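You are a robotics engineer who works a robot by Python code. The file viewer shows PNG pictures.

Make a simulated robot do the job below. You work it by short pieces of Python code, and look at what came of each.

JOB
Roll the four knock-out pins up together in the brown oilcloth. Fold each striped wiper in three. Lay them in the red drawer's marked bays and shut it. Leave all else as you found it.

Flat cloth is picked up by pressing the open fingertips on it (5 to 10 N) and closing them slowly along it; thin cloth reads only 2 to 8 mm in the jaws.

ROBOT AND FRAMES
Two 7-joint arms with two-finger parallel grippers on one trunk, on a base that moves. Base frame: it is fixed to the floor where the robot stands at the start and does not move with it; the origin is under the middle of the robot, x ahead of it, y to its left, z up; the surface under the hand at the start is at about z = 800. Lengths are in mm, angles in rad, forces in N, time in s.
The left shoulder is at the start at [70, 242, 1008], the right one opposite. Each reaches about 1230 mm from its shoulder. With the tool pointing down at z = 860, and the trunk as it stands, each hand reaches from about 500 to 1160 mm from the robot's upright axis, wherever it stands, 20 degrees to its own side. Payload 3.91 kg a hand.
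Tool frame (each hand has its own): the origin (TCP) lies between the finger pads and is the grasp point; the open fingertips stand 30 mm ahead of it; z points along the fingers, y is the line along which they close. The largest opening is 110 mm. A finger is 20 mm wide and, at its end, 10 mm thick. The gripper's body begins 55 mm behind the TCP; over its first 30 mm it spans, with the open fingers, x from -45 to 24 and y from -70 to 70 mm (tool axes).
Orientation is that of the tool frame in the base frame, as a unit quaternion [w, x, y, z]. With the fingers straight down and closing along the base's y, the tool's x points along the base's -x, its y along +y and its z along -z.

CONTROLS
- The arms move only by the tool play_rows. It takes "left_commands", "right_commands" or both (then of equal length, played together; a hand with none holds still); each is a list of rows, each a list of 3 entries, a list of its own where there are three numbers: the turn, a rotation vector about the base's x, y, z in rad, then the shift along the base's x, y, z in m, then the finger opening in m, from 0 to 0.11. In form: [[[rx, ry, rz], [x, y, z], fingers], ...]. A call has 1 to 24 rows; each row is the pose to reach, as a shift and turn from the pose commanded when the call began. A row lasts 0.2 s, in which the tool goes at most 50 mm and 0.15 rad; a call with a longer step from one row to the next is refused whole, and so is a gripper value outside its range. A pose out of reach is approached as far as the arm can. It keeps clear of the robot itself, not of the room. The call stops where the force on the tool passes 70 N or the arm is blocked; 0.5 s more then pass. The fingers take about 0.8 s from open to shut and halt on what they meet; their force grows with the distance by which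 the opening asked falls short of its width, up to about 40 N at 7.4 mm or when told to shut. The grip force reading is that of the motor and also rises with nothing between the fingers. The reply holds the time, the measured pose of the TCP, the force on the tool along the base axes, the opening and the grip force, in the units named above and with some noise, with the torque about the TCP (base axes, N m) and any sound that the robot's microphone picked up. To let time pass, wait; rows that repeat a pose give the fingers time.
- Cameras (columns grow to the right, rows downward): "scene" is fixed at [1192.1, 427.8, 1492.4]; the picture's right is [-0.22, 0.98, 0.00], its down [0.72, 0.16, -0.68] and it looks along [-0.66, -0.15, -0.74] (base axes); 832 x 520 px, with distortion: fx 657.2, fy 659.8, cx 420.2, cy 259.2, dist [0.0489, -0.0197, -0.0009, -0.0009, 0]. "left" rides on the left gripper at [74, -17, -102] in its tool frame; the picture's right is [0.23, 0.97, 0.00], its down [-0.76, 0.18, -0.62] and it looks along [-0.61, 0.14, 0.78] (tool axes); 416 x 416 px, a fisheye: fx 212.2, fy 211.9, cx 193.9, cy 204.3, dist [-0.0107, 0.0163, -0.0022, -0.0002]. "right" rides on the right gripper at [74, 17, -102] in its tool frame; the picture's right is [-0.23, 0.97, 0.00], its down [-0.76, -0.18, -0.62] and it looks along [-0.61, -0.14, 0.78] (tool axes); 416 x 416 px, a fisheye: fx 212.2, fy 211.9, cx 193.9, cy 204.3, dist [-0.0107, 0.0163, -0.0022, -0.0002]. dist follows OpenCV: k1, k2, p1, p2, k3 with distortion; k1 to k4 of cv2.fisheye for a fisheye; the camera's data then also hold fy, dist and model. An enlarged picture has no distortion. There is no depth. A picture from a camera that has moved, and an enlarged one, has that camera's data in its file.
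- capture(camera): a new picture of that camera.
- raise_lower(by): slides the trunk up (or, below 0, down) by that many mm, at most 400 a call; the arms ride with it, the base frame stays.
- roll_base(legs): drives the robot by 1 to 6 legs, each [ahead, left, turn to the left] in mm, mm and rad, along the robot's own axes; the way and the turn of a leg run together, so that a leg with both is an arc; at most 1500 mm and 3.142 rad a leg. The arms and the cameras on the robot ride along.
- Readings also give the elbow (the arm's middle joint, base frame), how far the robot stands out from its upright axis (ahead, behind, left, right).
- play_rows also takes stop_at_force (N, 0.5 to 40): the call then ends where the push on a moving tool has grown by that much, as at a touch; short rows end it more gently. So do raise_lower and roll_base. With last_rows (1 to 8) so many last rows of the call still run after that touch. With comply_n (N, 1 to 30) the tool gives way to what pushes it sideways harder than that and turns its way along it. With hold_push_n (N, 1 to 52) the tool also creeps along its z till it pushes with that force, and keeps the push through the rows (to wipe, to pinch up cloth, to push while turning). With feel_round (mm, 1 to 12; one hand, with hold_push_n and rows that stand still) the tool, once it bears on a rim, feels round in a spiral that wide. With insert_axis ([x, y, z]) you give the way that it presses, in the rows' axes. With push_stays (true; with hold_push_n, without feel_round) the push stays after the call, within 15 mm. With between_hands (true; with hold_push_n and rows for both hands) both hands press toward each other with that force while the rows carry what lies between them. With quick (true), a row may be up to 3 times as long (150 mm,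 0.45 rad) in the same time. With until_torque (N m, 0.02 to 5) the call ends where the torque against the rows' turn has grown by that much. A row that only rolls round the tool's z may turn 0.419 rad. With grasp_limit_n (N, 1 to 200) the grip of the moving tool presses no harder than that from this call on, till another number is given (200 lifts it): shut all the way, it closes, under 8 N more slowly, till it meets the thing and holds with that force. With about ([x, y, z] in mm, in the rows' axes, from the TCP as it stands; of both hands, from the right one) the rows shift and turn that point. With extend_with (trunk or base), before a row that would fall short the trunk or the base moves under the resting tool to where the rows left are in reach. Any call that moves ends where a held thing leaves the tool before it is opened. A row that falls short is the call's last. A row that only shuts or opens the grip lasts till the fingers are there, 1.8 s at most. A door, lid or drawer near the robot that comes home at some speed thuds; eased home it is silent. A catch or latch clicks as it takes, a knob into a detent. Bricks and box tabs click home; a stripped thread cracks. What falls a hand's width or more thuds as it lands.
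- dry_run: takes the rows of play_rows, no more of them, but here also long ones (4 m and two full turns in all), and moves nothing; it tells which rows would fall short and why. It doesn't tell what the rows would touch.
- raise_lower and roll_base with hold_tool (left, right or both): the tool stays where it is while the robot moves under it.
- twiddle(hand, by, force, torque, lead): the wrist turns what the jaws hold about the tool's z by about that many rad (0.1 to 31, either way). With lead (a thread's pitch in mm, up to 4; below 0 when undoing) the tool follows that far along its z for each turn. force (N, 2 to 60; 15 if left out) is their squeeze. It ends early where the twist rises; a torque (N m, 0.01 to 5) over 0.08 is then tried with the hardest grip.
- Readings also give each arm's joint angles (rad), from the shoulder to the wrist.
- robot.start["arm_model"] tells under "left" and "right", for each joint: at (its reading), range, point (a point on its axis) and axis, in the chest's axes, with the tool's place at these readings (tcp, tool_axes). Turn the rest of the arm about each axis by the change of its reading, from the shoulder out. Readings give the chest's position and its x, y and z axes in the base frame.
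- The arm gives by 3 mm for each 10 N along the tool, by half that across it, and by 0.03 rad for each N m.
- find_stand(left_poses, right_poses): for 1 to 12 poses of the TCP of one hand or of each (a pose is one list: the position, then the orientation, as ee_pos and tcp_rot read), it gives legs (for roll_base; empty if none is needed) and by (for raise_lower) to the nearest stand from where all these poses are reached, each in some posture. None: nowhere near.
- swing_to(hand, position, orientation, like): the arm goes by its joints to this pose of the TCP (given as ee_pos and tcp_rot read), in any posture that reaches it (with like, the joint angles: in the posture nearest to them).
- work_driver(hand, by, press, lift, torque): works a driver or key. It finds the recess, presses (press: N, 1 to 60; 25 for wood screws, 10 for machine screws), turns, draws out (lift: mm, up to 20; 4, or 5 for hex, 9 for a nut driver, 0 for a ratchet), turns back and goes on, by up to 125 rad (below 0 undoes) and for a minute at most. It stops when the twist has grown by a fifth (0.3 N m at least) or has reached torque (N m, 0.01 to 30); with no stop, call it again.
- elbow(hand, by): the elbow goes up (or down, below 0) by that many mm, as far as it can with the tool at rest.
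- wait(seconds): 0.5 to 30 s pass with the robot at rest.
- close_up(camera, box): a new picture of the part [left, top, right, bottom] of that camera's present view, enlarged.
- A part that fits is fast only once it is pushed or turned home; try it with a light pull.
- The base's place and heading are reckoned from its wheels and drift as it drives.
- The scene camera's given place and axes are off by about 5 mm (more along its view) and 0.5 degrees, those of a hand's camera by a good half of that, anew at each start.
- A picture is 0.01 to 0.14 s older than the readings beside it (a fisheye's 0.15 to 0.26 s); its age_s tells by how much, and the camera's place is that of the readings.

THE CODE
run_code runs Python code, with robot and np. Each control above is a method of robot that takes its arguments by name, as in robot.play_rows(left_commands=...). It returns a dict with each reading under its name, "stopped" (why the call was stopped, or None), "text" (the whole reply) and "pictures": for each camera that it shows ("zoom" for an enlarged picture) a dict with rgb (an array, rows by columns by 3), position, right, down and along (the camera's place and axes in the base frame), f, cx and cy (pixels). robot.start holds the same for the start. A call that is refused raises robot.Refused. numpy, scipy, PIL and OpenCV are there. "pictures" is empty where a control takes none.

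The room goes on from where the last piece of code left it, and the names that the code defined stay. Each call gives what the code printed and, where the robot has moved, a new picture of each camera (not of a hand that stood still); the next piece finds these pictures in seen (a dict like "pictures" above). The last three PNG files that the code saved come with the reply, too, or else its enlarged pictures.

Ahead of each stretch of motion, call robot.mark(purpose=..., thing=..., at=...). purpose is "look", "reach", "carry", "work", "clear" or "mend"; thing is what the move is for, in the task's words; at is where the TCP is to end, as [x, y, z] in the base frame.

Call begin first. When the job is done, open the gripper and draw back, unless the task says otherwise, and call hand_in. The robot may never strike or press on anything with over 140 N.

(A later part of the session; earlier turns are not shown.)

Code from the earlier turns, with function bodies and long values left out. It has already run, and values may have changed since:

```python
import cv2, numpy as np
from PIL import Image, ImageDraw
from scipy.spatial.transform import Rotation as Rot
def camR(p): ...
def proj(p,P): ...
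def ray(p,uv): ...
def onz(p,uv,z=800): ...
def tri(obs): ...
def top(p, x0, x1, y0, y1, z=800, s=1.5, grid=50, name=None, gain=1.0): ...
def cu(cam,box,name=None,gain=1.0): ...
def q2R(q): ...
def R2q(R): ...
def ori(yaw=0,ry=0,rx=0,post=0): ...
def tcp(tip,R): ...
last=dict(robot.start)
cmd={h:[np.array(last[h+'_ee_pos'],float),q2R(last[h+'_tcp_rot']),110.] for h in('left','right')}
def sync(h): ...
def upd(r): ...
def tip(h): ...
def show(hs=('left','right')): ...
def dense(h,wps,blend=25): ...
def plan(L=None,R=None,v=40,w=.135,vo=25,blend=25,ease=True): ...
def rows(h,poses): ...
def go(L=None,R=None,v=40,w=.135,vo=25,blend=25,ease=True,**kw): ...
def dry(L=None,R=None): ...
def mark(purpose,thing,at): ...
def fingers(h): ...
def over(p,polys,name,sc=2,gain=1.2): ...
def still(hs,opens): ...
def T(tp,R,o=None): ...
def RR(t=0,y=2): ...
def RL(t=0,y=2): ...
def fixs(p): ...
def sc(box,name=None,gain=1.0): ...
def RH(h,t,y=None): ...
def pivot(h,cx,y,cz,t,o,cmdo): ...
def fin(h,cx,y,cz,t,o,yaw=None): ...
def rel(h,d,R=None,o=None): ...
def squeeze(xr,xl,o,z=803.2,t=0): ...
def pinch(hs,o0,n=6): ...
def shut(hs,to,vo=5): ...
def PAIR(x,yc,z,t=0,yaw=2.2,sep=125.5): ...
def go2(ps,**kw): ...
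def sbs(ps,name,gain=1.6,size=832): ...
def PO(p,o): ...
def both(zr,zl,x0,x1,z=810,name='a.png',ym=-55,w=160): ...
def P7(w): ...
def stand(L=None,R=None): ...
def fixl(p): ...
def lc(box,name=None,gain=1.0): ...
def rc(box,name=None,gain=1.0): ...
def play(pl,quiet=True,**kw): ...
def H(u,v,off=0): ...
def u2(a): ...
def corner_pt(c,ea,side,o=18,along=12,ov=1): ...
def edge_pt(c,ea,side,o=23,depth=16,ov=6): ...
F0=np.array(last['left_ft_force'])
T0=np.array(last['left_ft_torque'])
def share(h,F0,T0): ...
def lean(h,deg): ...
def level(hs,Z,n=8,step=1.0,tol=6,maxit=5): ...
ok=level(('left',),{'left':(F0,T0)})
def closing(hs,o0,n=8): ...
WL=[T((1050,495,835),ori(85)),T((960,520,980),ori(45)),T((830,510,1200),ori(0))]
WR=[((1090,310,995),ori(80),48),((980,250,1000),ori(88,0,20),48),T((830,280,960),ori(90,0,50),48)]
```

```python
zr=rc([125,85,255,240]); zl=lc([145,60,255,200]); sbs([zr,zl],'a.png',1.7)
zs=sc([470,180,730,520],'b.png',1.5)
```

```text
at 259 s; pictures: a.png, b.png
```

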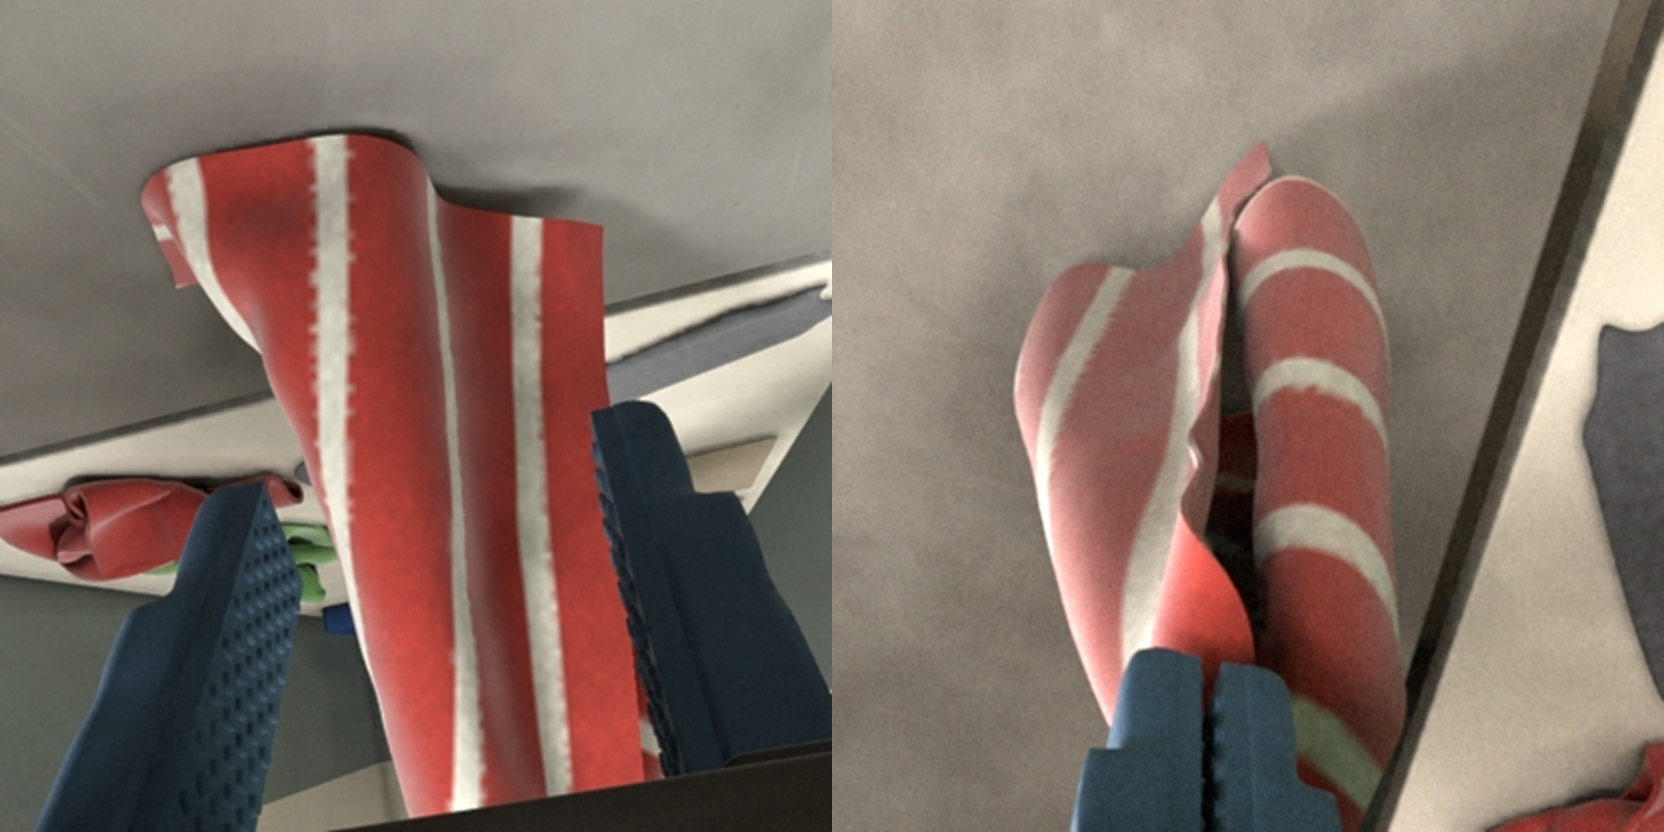

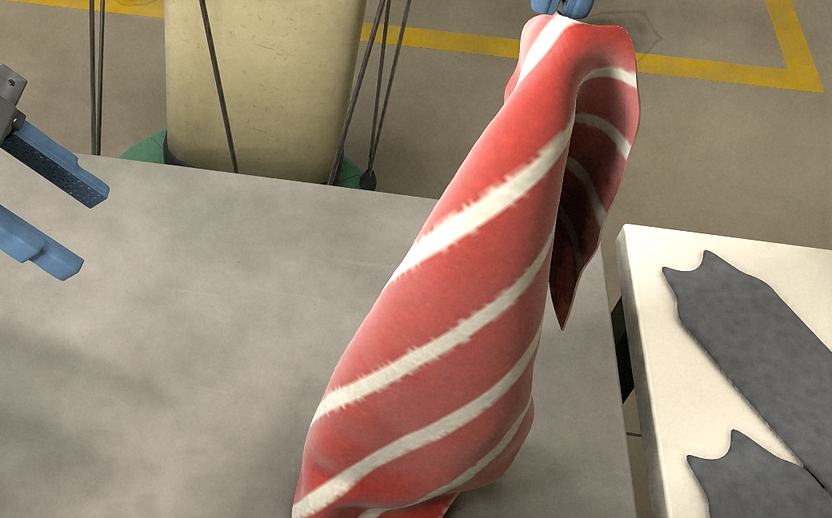

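```python
C1,e=tri([(zr,H(602,226)),(zl,H(1263,143,832))]); print('C1',C1,e,np.linalg.norm(C1-tip('left')))
print('stripe1 end',tri([(zr,H(527,217)),(zl,H(1214,203,832))]))
print('stripe2 end',tri([(zr,H(430,183)),(zl,H(1123,268,832))]))
o=np.array(zs['position']); d=ray(zs,(562,329))[0]
for z in (1000,970,950,930,900): P=o+d*(z-o[2])/d[2]; print('C3?',P,np.linalg.norm(P-tip('left')))
```

```text
C1 [777.031 525.142 819.749] [1.0, 1.0] 382.5536714279884
stripe1 end (array([803.867, 510.404, 815.799]), [0.5, 0.5])
stripe2 end (array([836.581, 476.301, 811.496]), [0.4, 0.4])
C3? [ 862.888  566.248 1000.   ] 209.36685465170365
C3? [842.831 574.683 970.   ] 238.11162830969502
C3? [829.459 580.306 950.   ] 258.4537152759451
C3? [816.087 585.93  930.   ] 279.5001774979912
C3? [796.03  594.365 900.   ] 312.07768910887114
at 259 s; pictures: none, as the robot has not moved
```

```python
WL=[T((830,505,1280),ori(-30)),T((830,500,1285),ori(-90))]
WR=[T((870,300,1000),ori(90,0,55),50),T((890,320,1030),ori(90,0,55),50)]
dry(L=WL,R=WR)
go(L=WL,R=WR,v=30,w=.11)
r=upd(robot.wait(seconds=1.5))
show(); print(last['left_elbow'],last['right_elbow'])
zs=sc([440,60,760,520],'b.png',1.5); zr=rc([100,60,300,260]); zl=lc([120,60,280,240]); sbs([zr,zl],'a.png',1.7)
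```

```text
every row is in reach
left tcp [ 828.7  499.5 1313.3] tip [ 828.8  499.5 1283.3] F [0.1, 0.4, -0.4] open 1.5 gf 40.2 q [ 1.75  0.96 -1.32  2.22  1.88 -1.81 -0.27] err [-1.3 -0.5 -1.7]
right tcp [ 889.6  296.1 1047.1] tip [ 889.5  320.6 1029.8] F [2.8, -0.8, 0.6] open 50.7 gf 0.0 q [ 0.86  0.73 -1.02  2.1   1.53 -0.96 -0.49] err [-0.4  0.7 -0.1]
[656.0, 954.0, 1375.0] [658.0, -293.0, 1044.0]
at 264 s; pictures: scene, right, left, b.png, a.png
```

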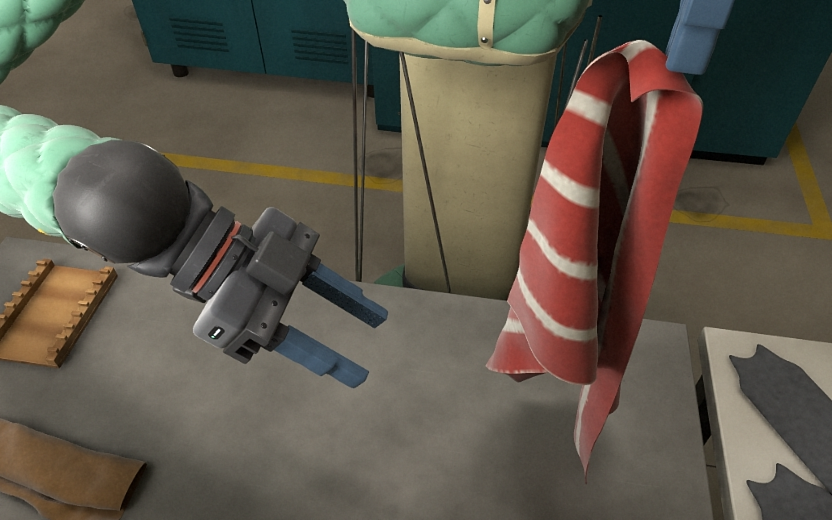

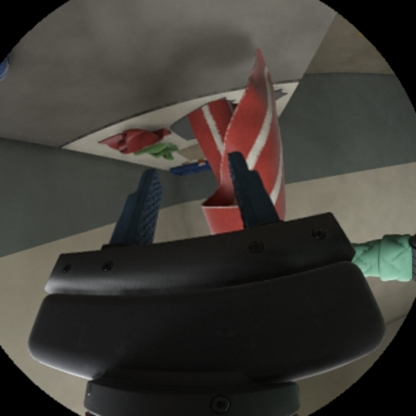

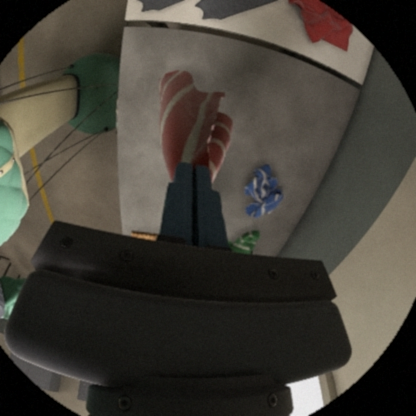

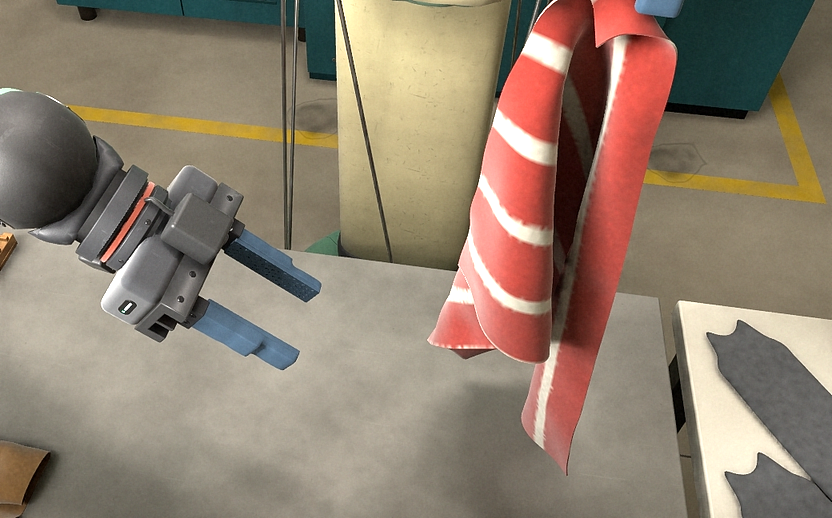

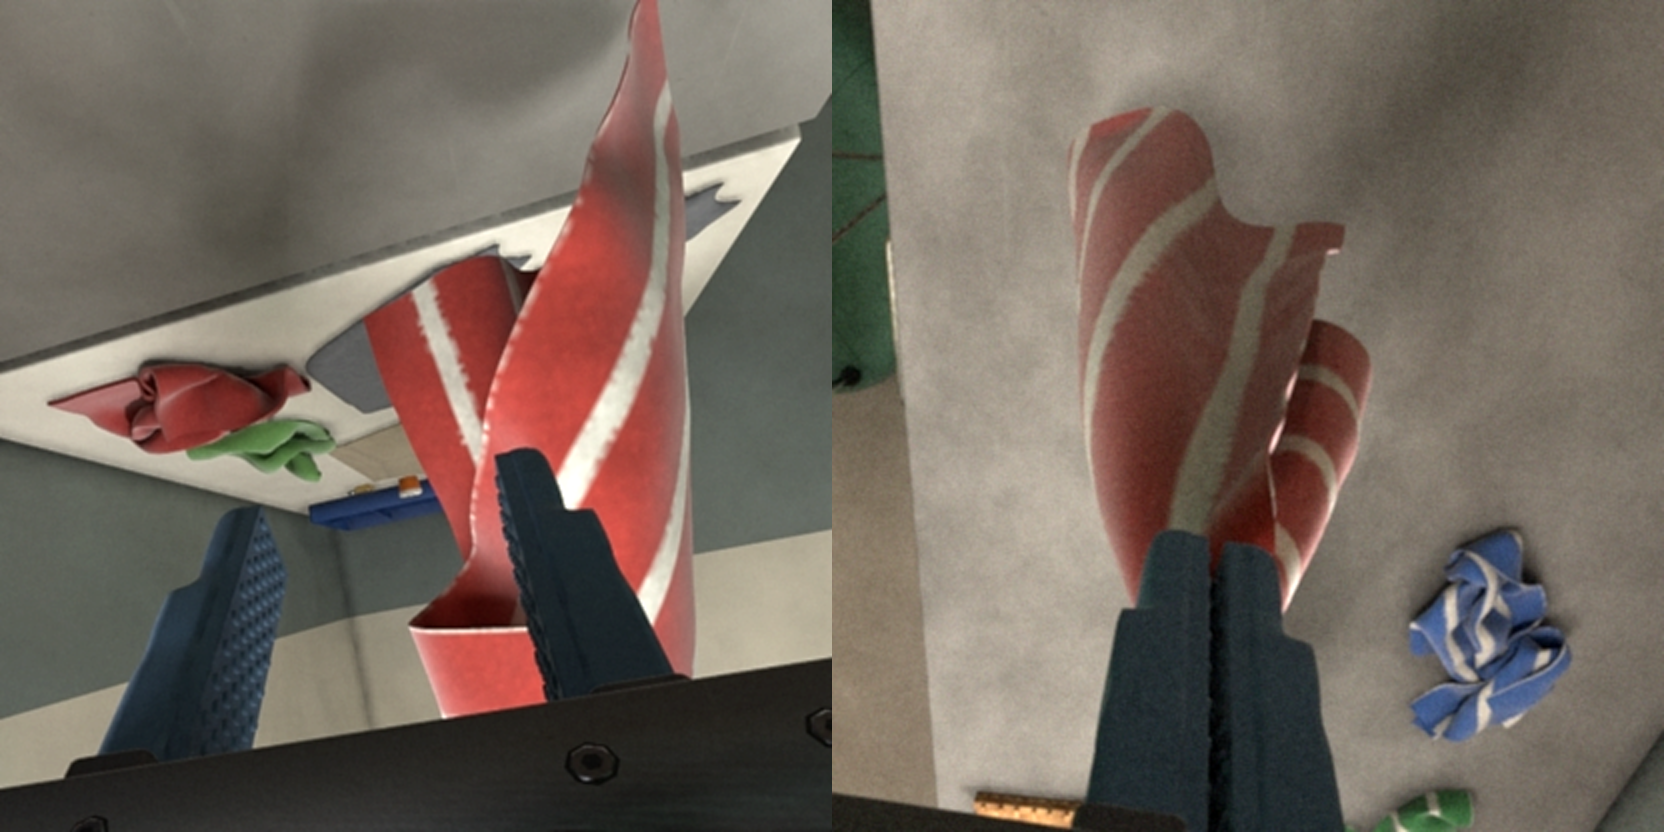

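```python
zs=sc([460,220,620,400],'a.png',1.5); zs2=sc([560,0,760,140],'b.png',1.4)
zr=rc([190,170,300,240],'c.png',1.6)
```

```text
at 269 s; pictures: a.png, b.png, c.png
```

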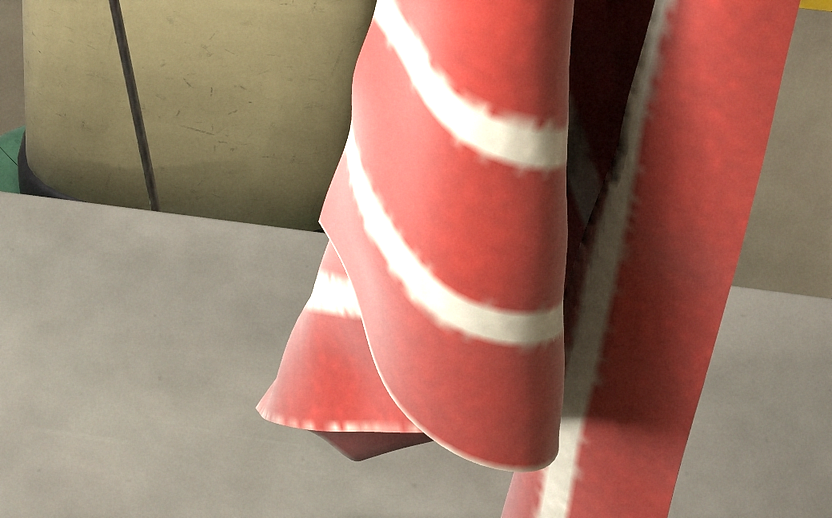

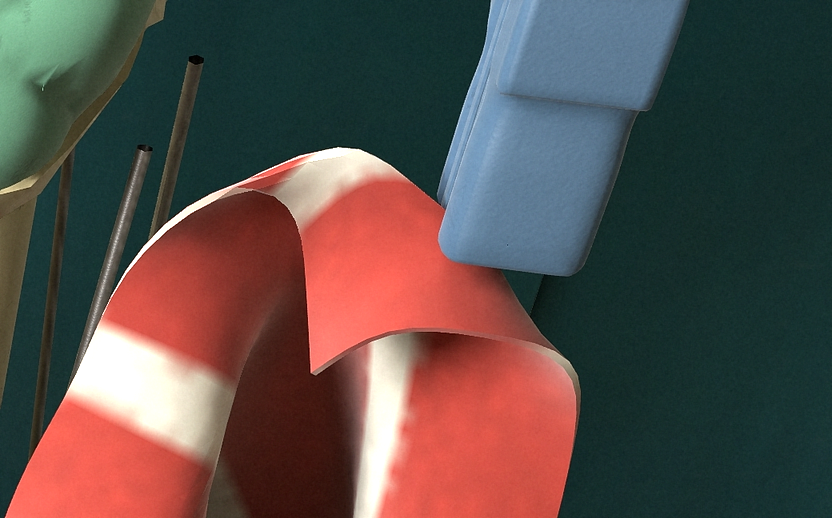

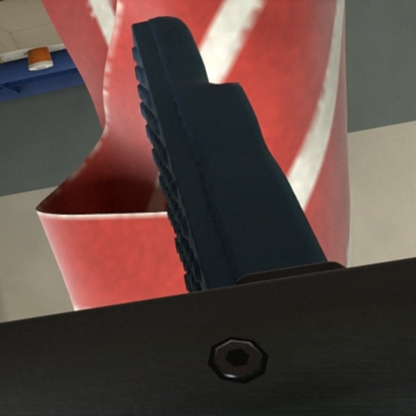

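```python
o=np.array(zs['position']); d=ray(zs,(320,221))[0]
for z in (1080,1060,1050,1040,1030,1020,1010,1000): P=o+d*(z-o[2])/d[2]; print('C3?',P,round(np.linalg.norm(P-tip('left'))),proj(zr,P))
print('rim front',[ (tri([(zs,uv),(zr,(37,210))])) for uv in [(420,425),(470,455),(520,470),(555,460)]])
print('side edge'); 
for uv in [(350,125),(375,0)]:
    d=ray(zs,uv)[0]
    for z in (1120,1090,1060): P=o+d*(z-o[2])/d[2]; print(uv,P)
```

```text
C3? [ 851.677  424.301 1080.   ] 218 [[187.089 235.438]]
C3? [ 835.168  424.132 1060.   ] 236 [[225.873 169.17 ]]
C3? [ 826.913  424.047 1050.   ] 245 [[245.665 135.352]]
C3? [ 818.658  423.962 1040.   ] 255 [[265.732 101.065]]
C3? [ 810.403  423.877 1030.   ] 265 [[286.078  66.301]]
C3? [ 802.149  423.792 1020.   ] 275 [[306.711  31.048]]
C3? [ 793.894  423.708 1010.   ] 286 [[327.635  -4.704]]
C3? [ 785.639  423.623 1000.   ] 296 [[348.857 -40.965]]
rim front [(array([ 903.644,  458.78 , 1064.924]), [1.3, 1.3]), (array([ 907.009,  472.64 , 1064.491]), [0.9, 0.9]), (array([ 908.693,  485.607, 1065.069]), [1.3, 1.3]), (array([ 907.636,  493.692, 1066.83 ]), [1.1, 1.1])]
side edge
(350, 125) [ 850.796  428.081 1120.   ]
(350, 125) [ 823.301  428.104 1090.   ]
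(350, 125) [ 795.807  428.127 1060.   ]
(375, 0) [ 802.587  429.235 1120.   ]
(375, 0) [ 771.208  429.351 1090.   ]
(375, 0) [ 739.829  429.467 1060.   ]
at 269 s; pictures: none, as the robot has not moved
```

```python
C3=np.array([846,424,1073.]); 
def HZ(head,el=0): return ori(90,0,90+el,head-90)   # right hand level, pointing along heading, camera below
w=u2(33); Rg=HZ(33)
W=[T((840,340,1060),HZ(60,-15)),T(C3-50*w+[0,0,11],Rg),T(C3+25*w+[0,0,11],Rg)]
dry(R=W)
```

```text
every row is in reach
at 272 s; pictures: scene
```

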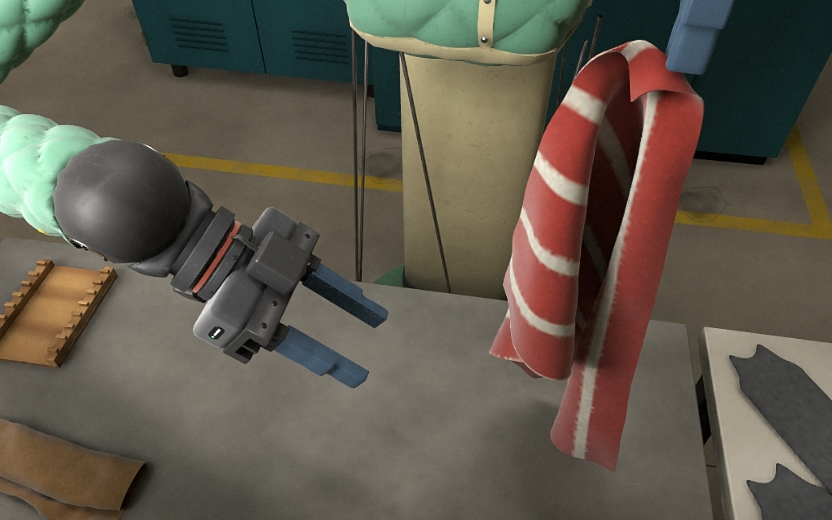

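```python
fr=[]
for k in range(8):
    robot.wait(seconds=0.5); fr.append(robot.capture(camera='scene')['pictures']['scene']['rgb'][20:500,470:720])
Image.fromarray(np.hstack(fr)).save('a.png')
```

```text
at 276 s; pictures: scene, a.png
```

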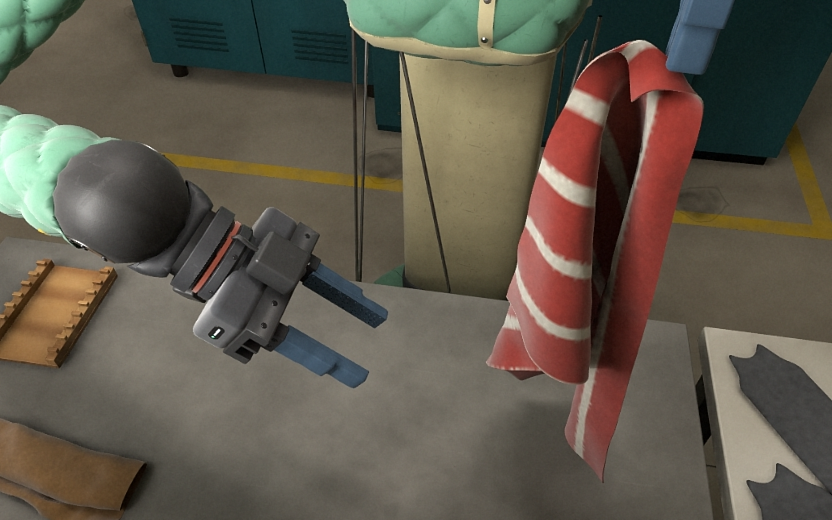

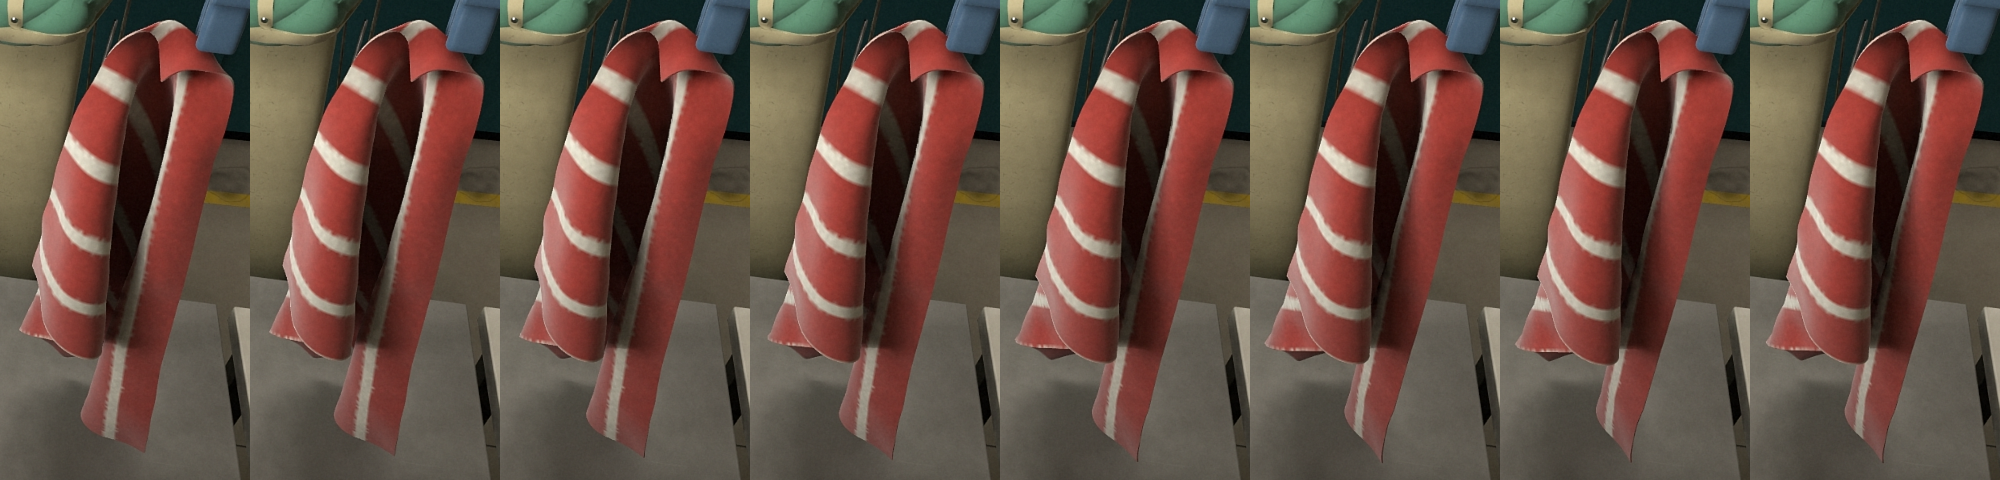

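```python
mark('reach','red striped wiper, second corner',tcp(C3+25*w+[0,0,11],Rg))
go(R=[T((840,340,1060),HZ(60,-15),40),T(C3-45*w+[0,0,11],Rg,38)],v=30)
show(['right'])
zs=sc([400,160,620,400],'b.png',1.5); zr=rc([100,100,290,250],'a.png',1.7)
over(zr,[np.array([C3,C3+30*w,C3+[0,0,30]])],'a.png',gain=1.7)
```

```text
right tcp [ 783.7  383.4 1083.4] tip [ 808.9  399.8 1083.2] F [3.2, -0.3, 1.7] open 37.7 gf 0.0 q [ 0.06  0.19 -0.78  2.43 -0.28 -0.82  0.37] err [ 0.6  0.2 -0.6]
at 278 s; pictures: scene, right, b.png, a.png
```

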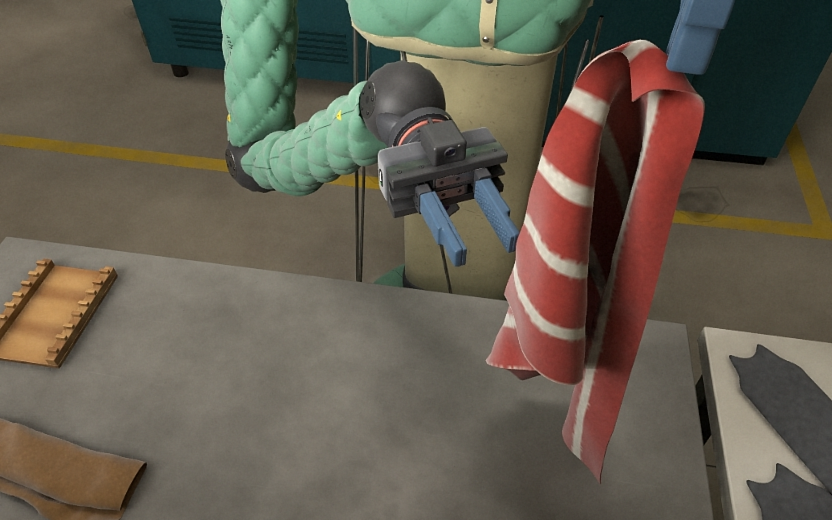

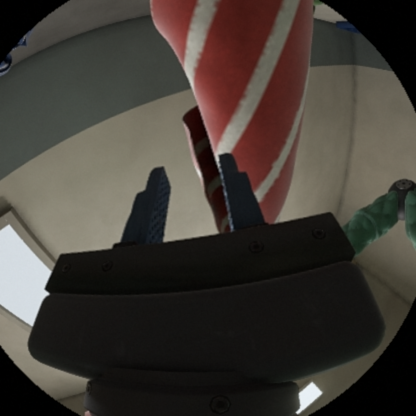

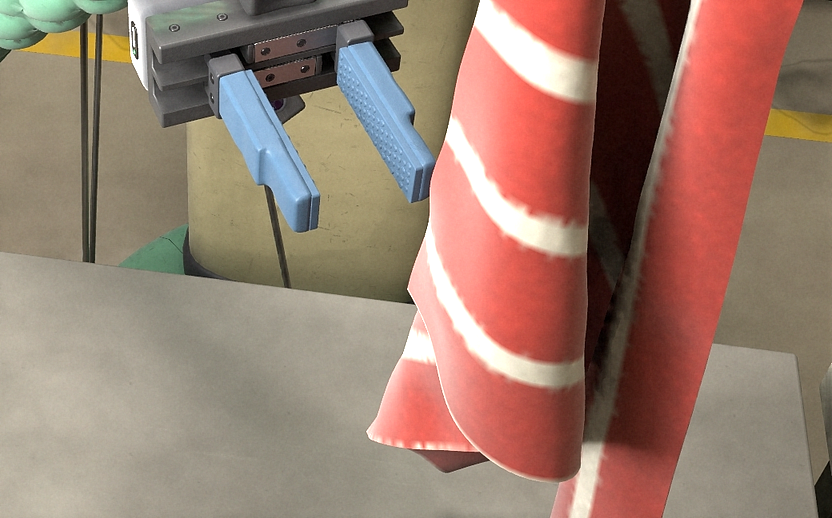

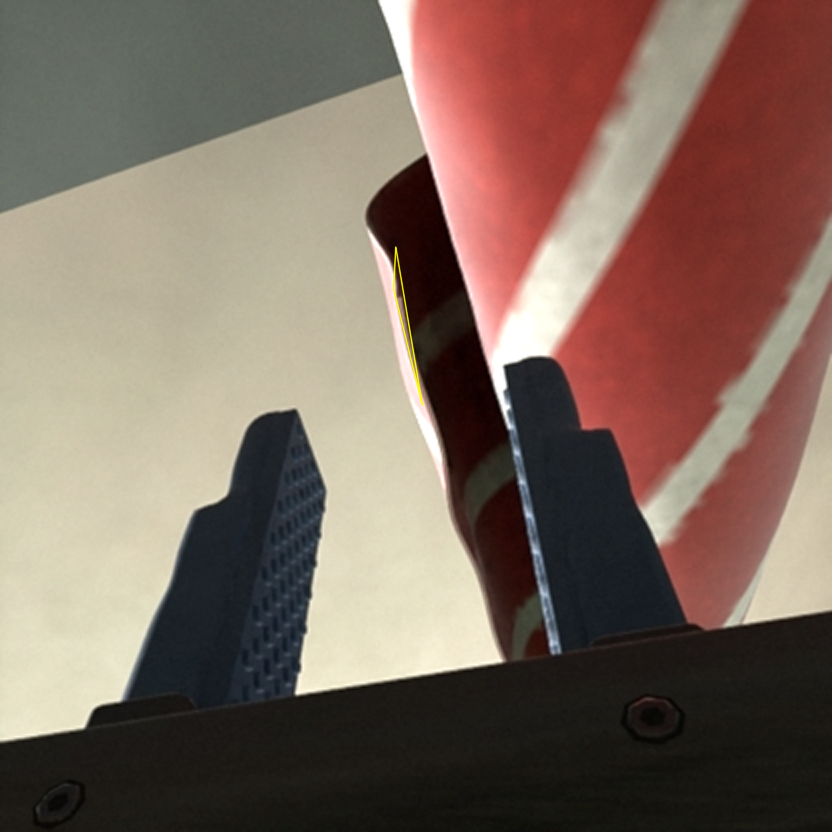

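```python
print(last['right_elbow'])
nn=u2(33+90)
G=C3+27*w+[0,0,11]-5*nn
dry(R=[T(G,Rg)])
go(R=[T(C3-25*w+[0,0,11]-5*nn,Rg,29),T(G,Rg,29)],v=15)
za=rc([130,100,270,240]); zs=sc([400,160,620,400],'b.png',1.5)
go(R=[(None,None,0)],vo=200,grasp_limit_n=200)
show(['right']); print(last['right_elbow'])
zb=rc([130,100,270,240]); sbs([za,zb],'a.png',1.8)
```

```text
[384.0, -34.0, 773.0]
every row is in reach
right tcp [ 846.2  419.1 1083.9] tip [ 871.4  435.4 1083.7] F [3.0, -0.8, 1.7] open 1.9 gf 39.8 q [ 0.16  0.13 -0.76  2.3  -0.23 -0.81  0.37] err [-0.   0.9 -0.1]
[440.0, 2.0, 778.0]
at 282 s; pictures: scene, right, b.png, a.png
```

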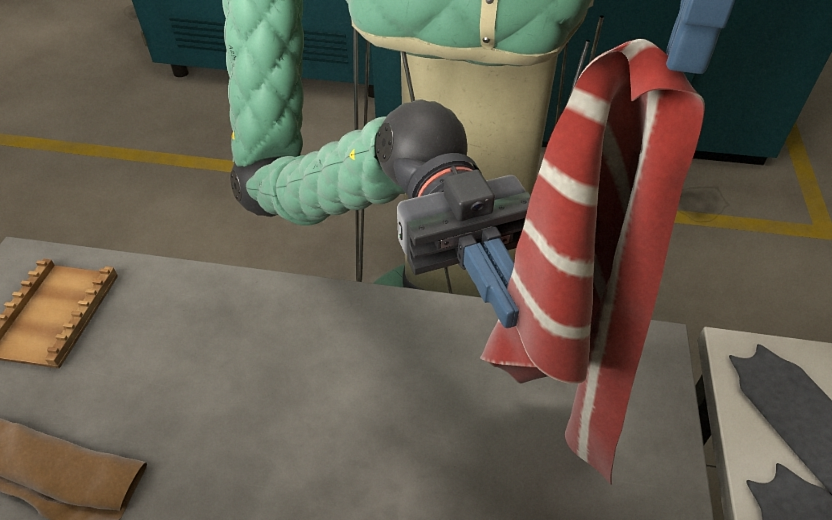

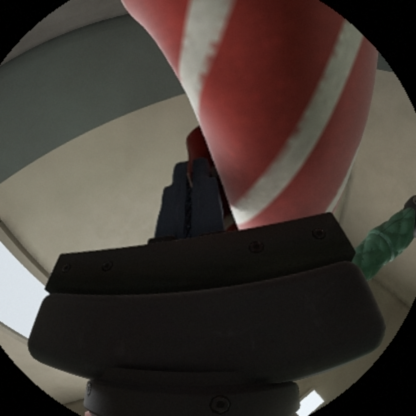

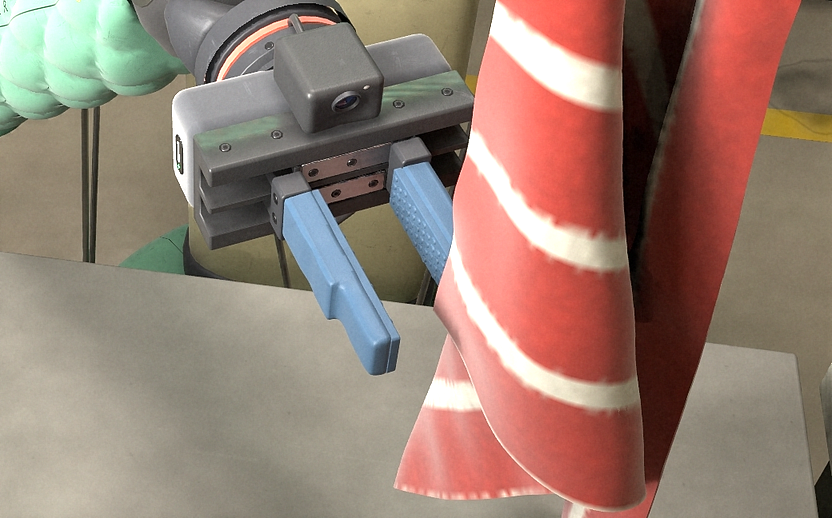

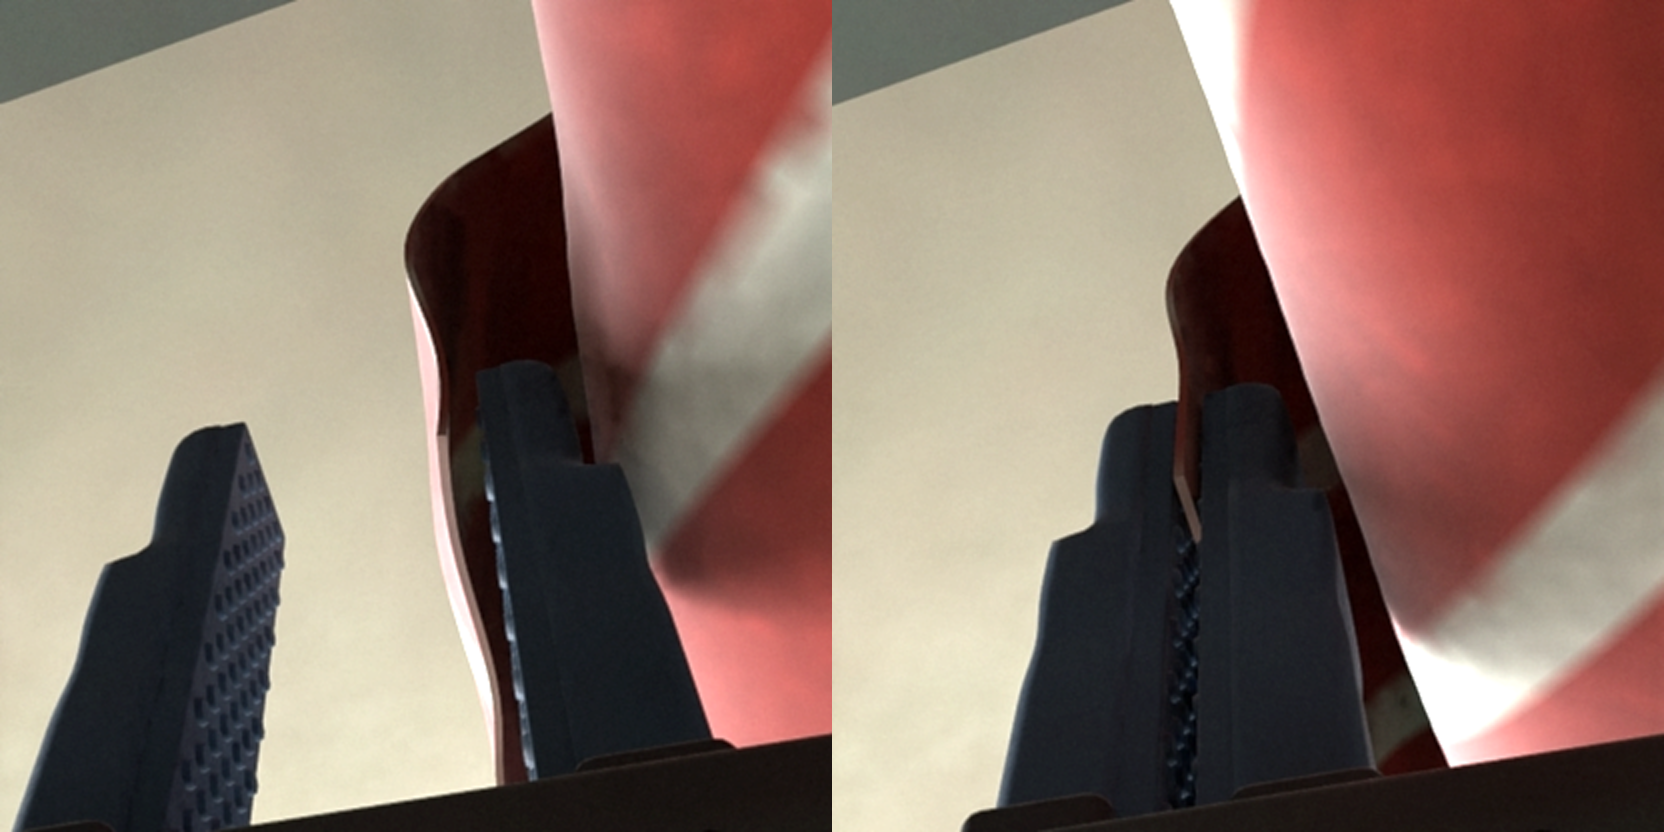

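```python
mark('work','spread the red striped wiper',(900,385,1275))
WR=[T((880,405,1140),ori(90,0,55,-25)),T((900,390,1245),RR(0,0))]
WL=[T((860,545,1265),ori(-90)),T((900,595,1245),RL(0,0))]
dry(L=WL,R=WR)
go(L=WL,R=WR,v=25,w=.12,blend=40)
show(); print(last['left_elbow'],last['right_elbow'])
zr=rc([60,20,340,260]); zl=lc([60,20,340,260]); sbs([zr,zl],'a.png',1.7)
```

```text
every row is in reach
left tcp [ 898.4  594.9 1273.6] tip [ 898.5  594.8 1243.6] F [0.3, 0.9, -0.2] open 1.5 gf 39.8 q [ 1.68  1.08 -1.36  2.09  1.76 -1.8  -0.53] err [-1.6 -0.1 -1.4]
right tcp [ 900.   390.9 1274.9] tip [ 899.9  390.9 1244.9] F [0.1, -0.2, -0.1] open 1.9 gf 40.0 q [ 1.56  0.31 -1.24  1.87  1.65 -1.88 -0.  ] err [ 0.   0.9 -0.1]
[609.0, 990.0, 1347.0] [851.0, -87.0, 1312.0]
at 285 s; pictures: scene, right, left, a.png
```

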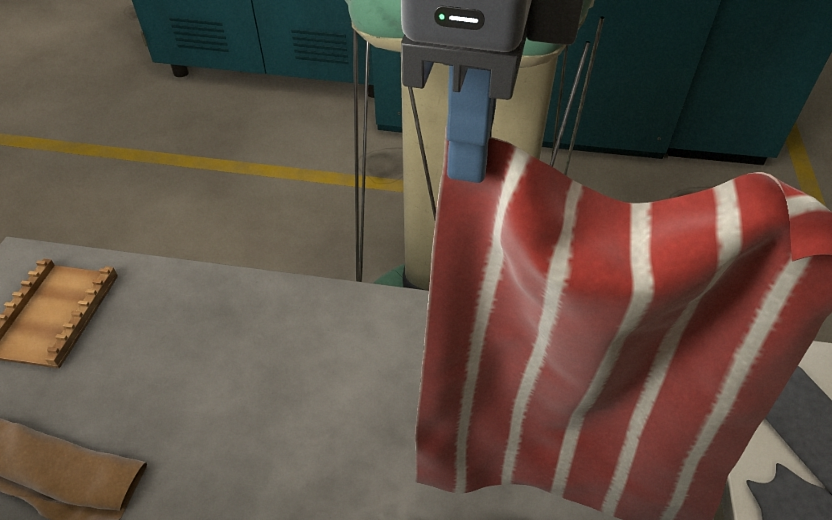

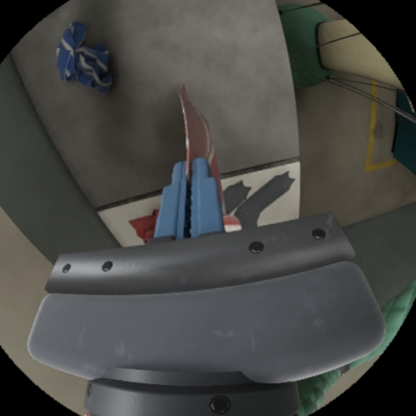

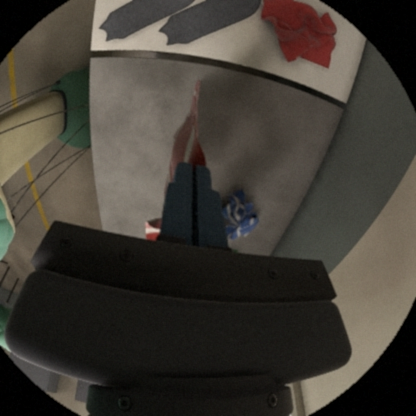

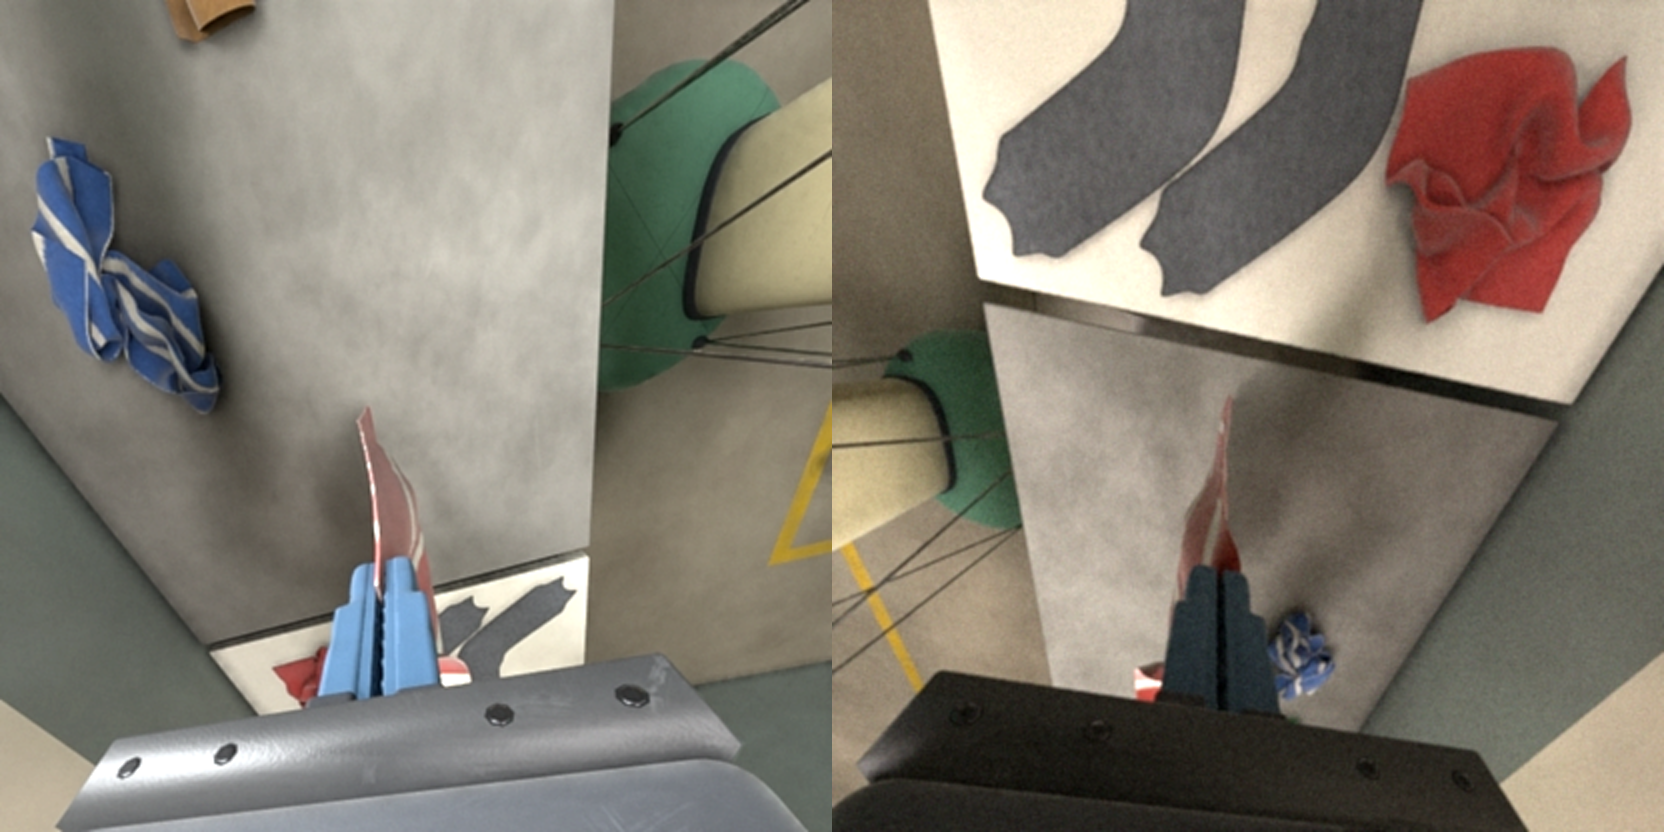

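```python
zs=sc([400,400,560,520],'a.png',1.5); zr=rc([160,70,220,130]); zl=lc([170,60,230,120]); sbs([zr,zl],'b.png',1.8,size=416)
```

```text
at 287 s; pictures: a.png, b.png
```

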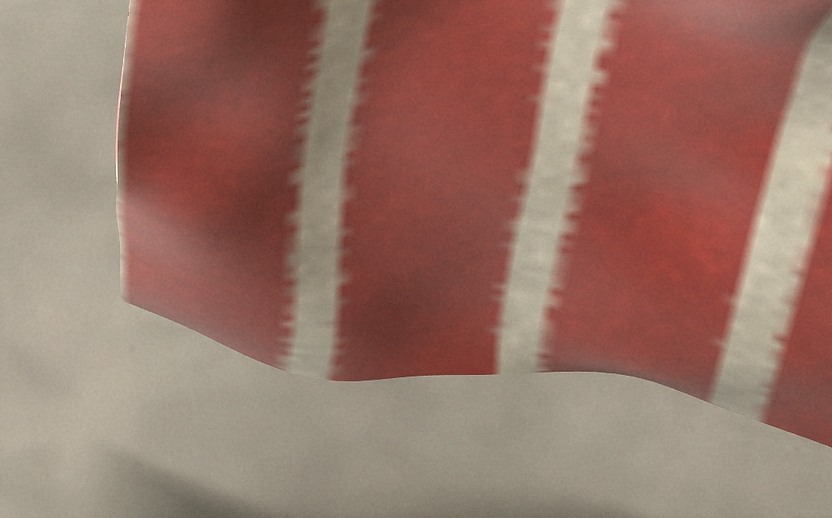

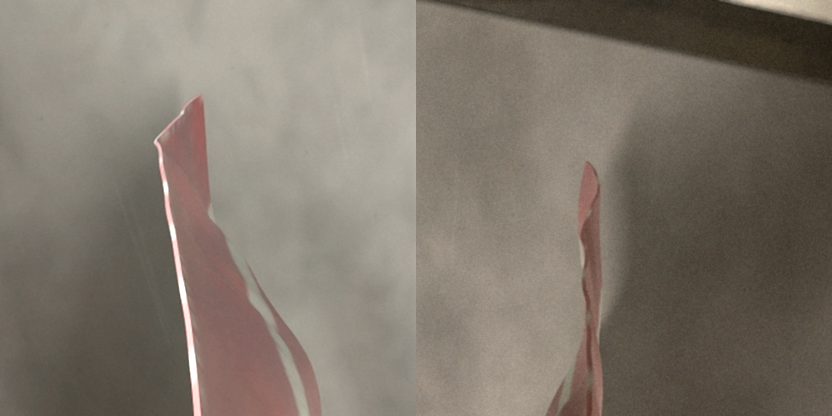

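```python
print(tri([(zs,(125,300)),(zr,(201,96))]), tri([(zs,(125,300)),(zr,(156,143))]))
for z in (850,840,830): print(z,onz(zl,[(588-416,162)],z))
def PW(x,yc,z,t=0,sep=226,yaw=0,dzl=0,o=None):
    d=np.array([-np.sin(np.radians(yaw)),np.cos(np.radians(yaw)),0])*sep/2; c=np.array([x,yc,z],float)
    return T(c+d+[0,0,dzl],RH('left',t,yaw),o),T(c-d,RH('right',t,yaw),o)
ps=[PW(985,490,1200),PW(940,490,1170),PW(820,490,1060,10),PW(690,490,930,25),PW(740,490,900,30),PW(800,490,820,40)]
dry(L=[p[0] for p in ps],R=[p[1] for p in ps])
```

```text
(array([906.191, 360.922, 851.814]), [2.0, 2.0]) (array([925.038, 366.701, 895.313]), [3.2, 3.2])
850 [[894.583 624.964 850.   ]]
840 [[894.817 624.111 840.   ]]
830 [[895.051 623.258 830.   ]]
every row is in reach
at 287 s; pictures: scene
```

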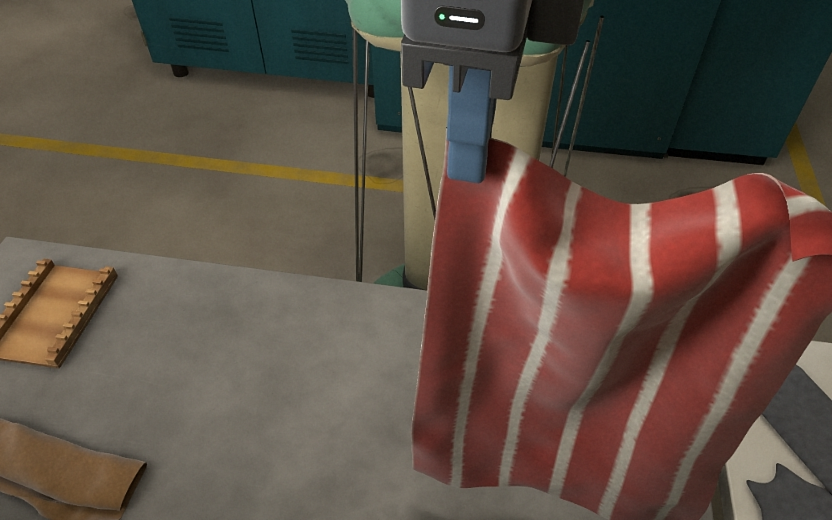

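```python
show()
ps=robot.capture(camera='scene')['pictures']['scene']; pl_=robot.capture(camera='left')['pictures']['left']; pr_=robot.capture(camera='right')['pictures']['right']
Image.fromarray(ps['rgb']).resize((1664,1040),Image.BICUBIC).save('s.png')
sbs([pl_,pr_],'h.png',1.3)
```

```text
left tcp [ 898.4  594.9 1273.6] tip [ 898.5  594.8 1243.6] F [0.3, 0.9, -0.2] open 1.5 gf 39.8 q [ 1.68  1.08 -1.36  2.09  1.76 -1.8  -0.53] err [-1.6 -0.1 -1.4]
right tcp [ 900.   390.9 1274.9] tip [ 899.9  390.9 1244.9] F [0.1, -0.2, -0.1] open 1.9 gf 40.0 q [ 1.56  0.31 -1.24  1.87  1.65 -1.88 -0.  ] err [ 0.   0.9 -0.1]
at 287 s; pictures: s.png, h.png
```

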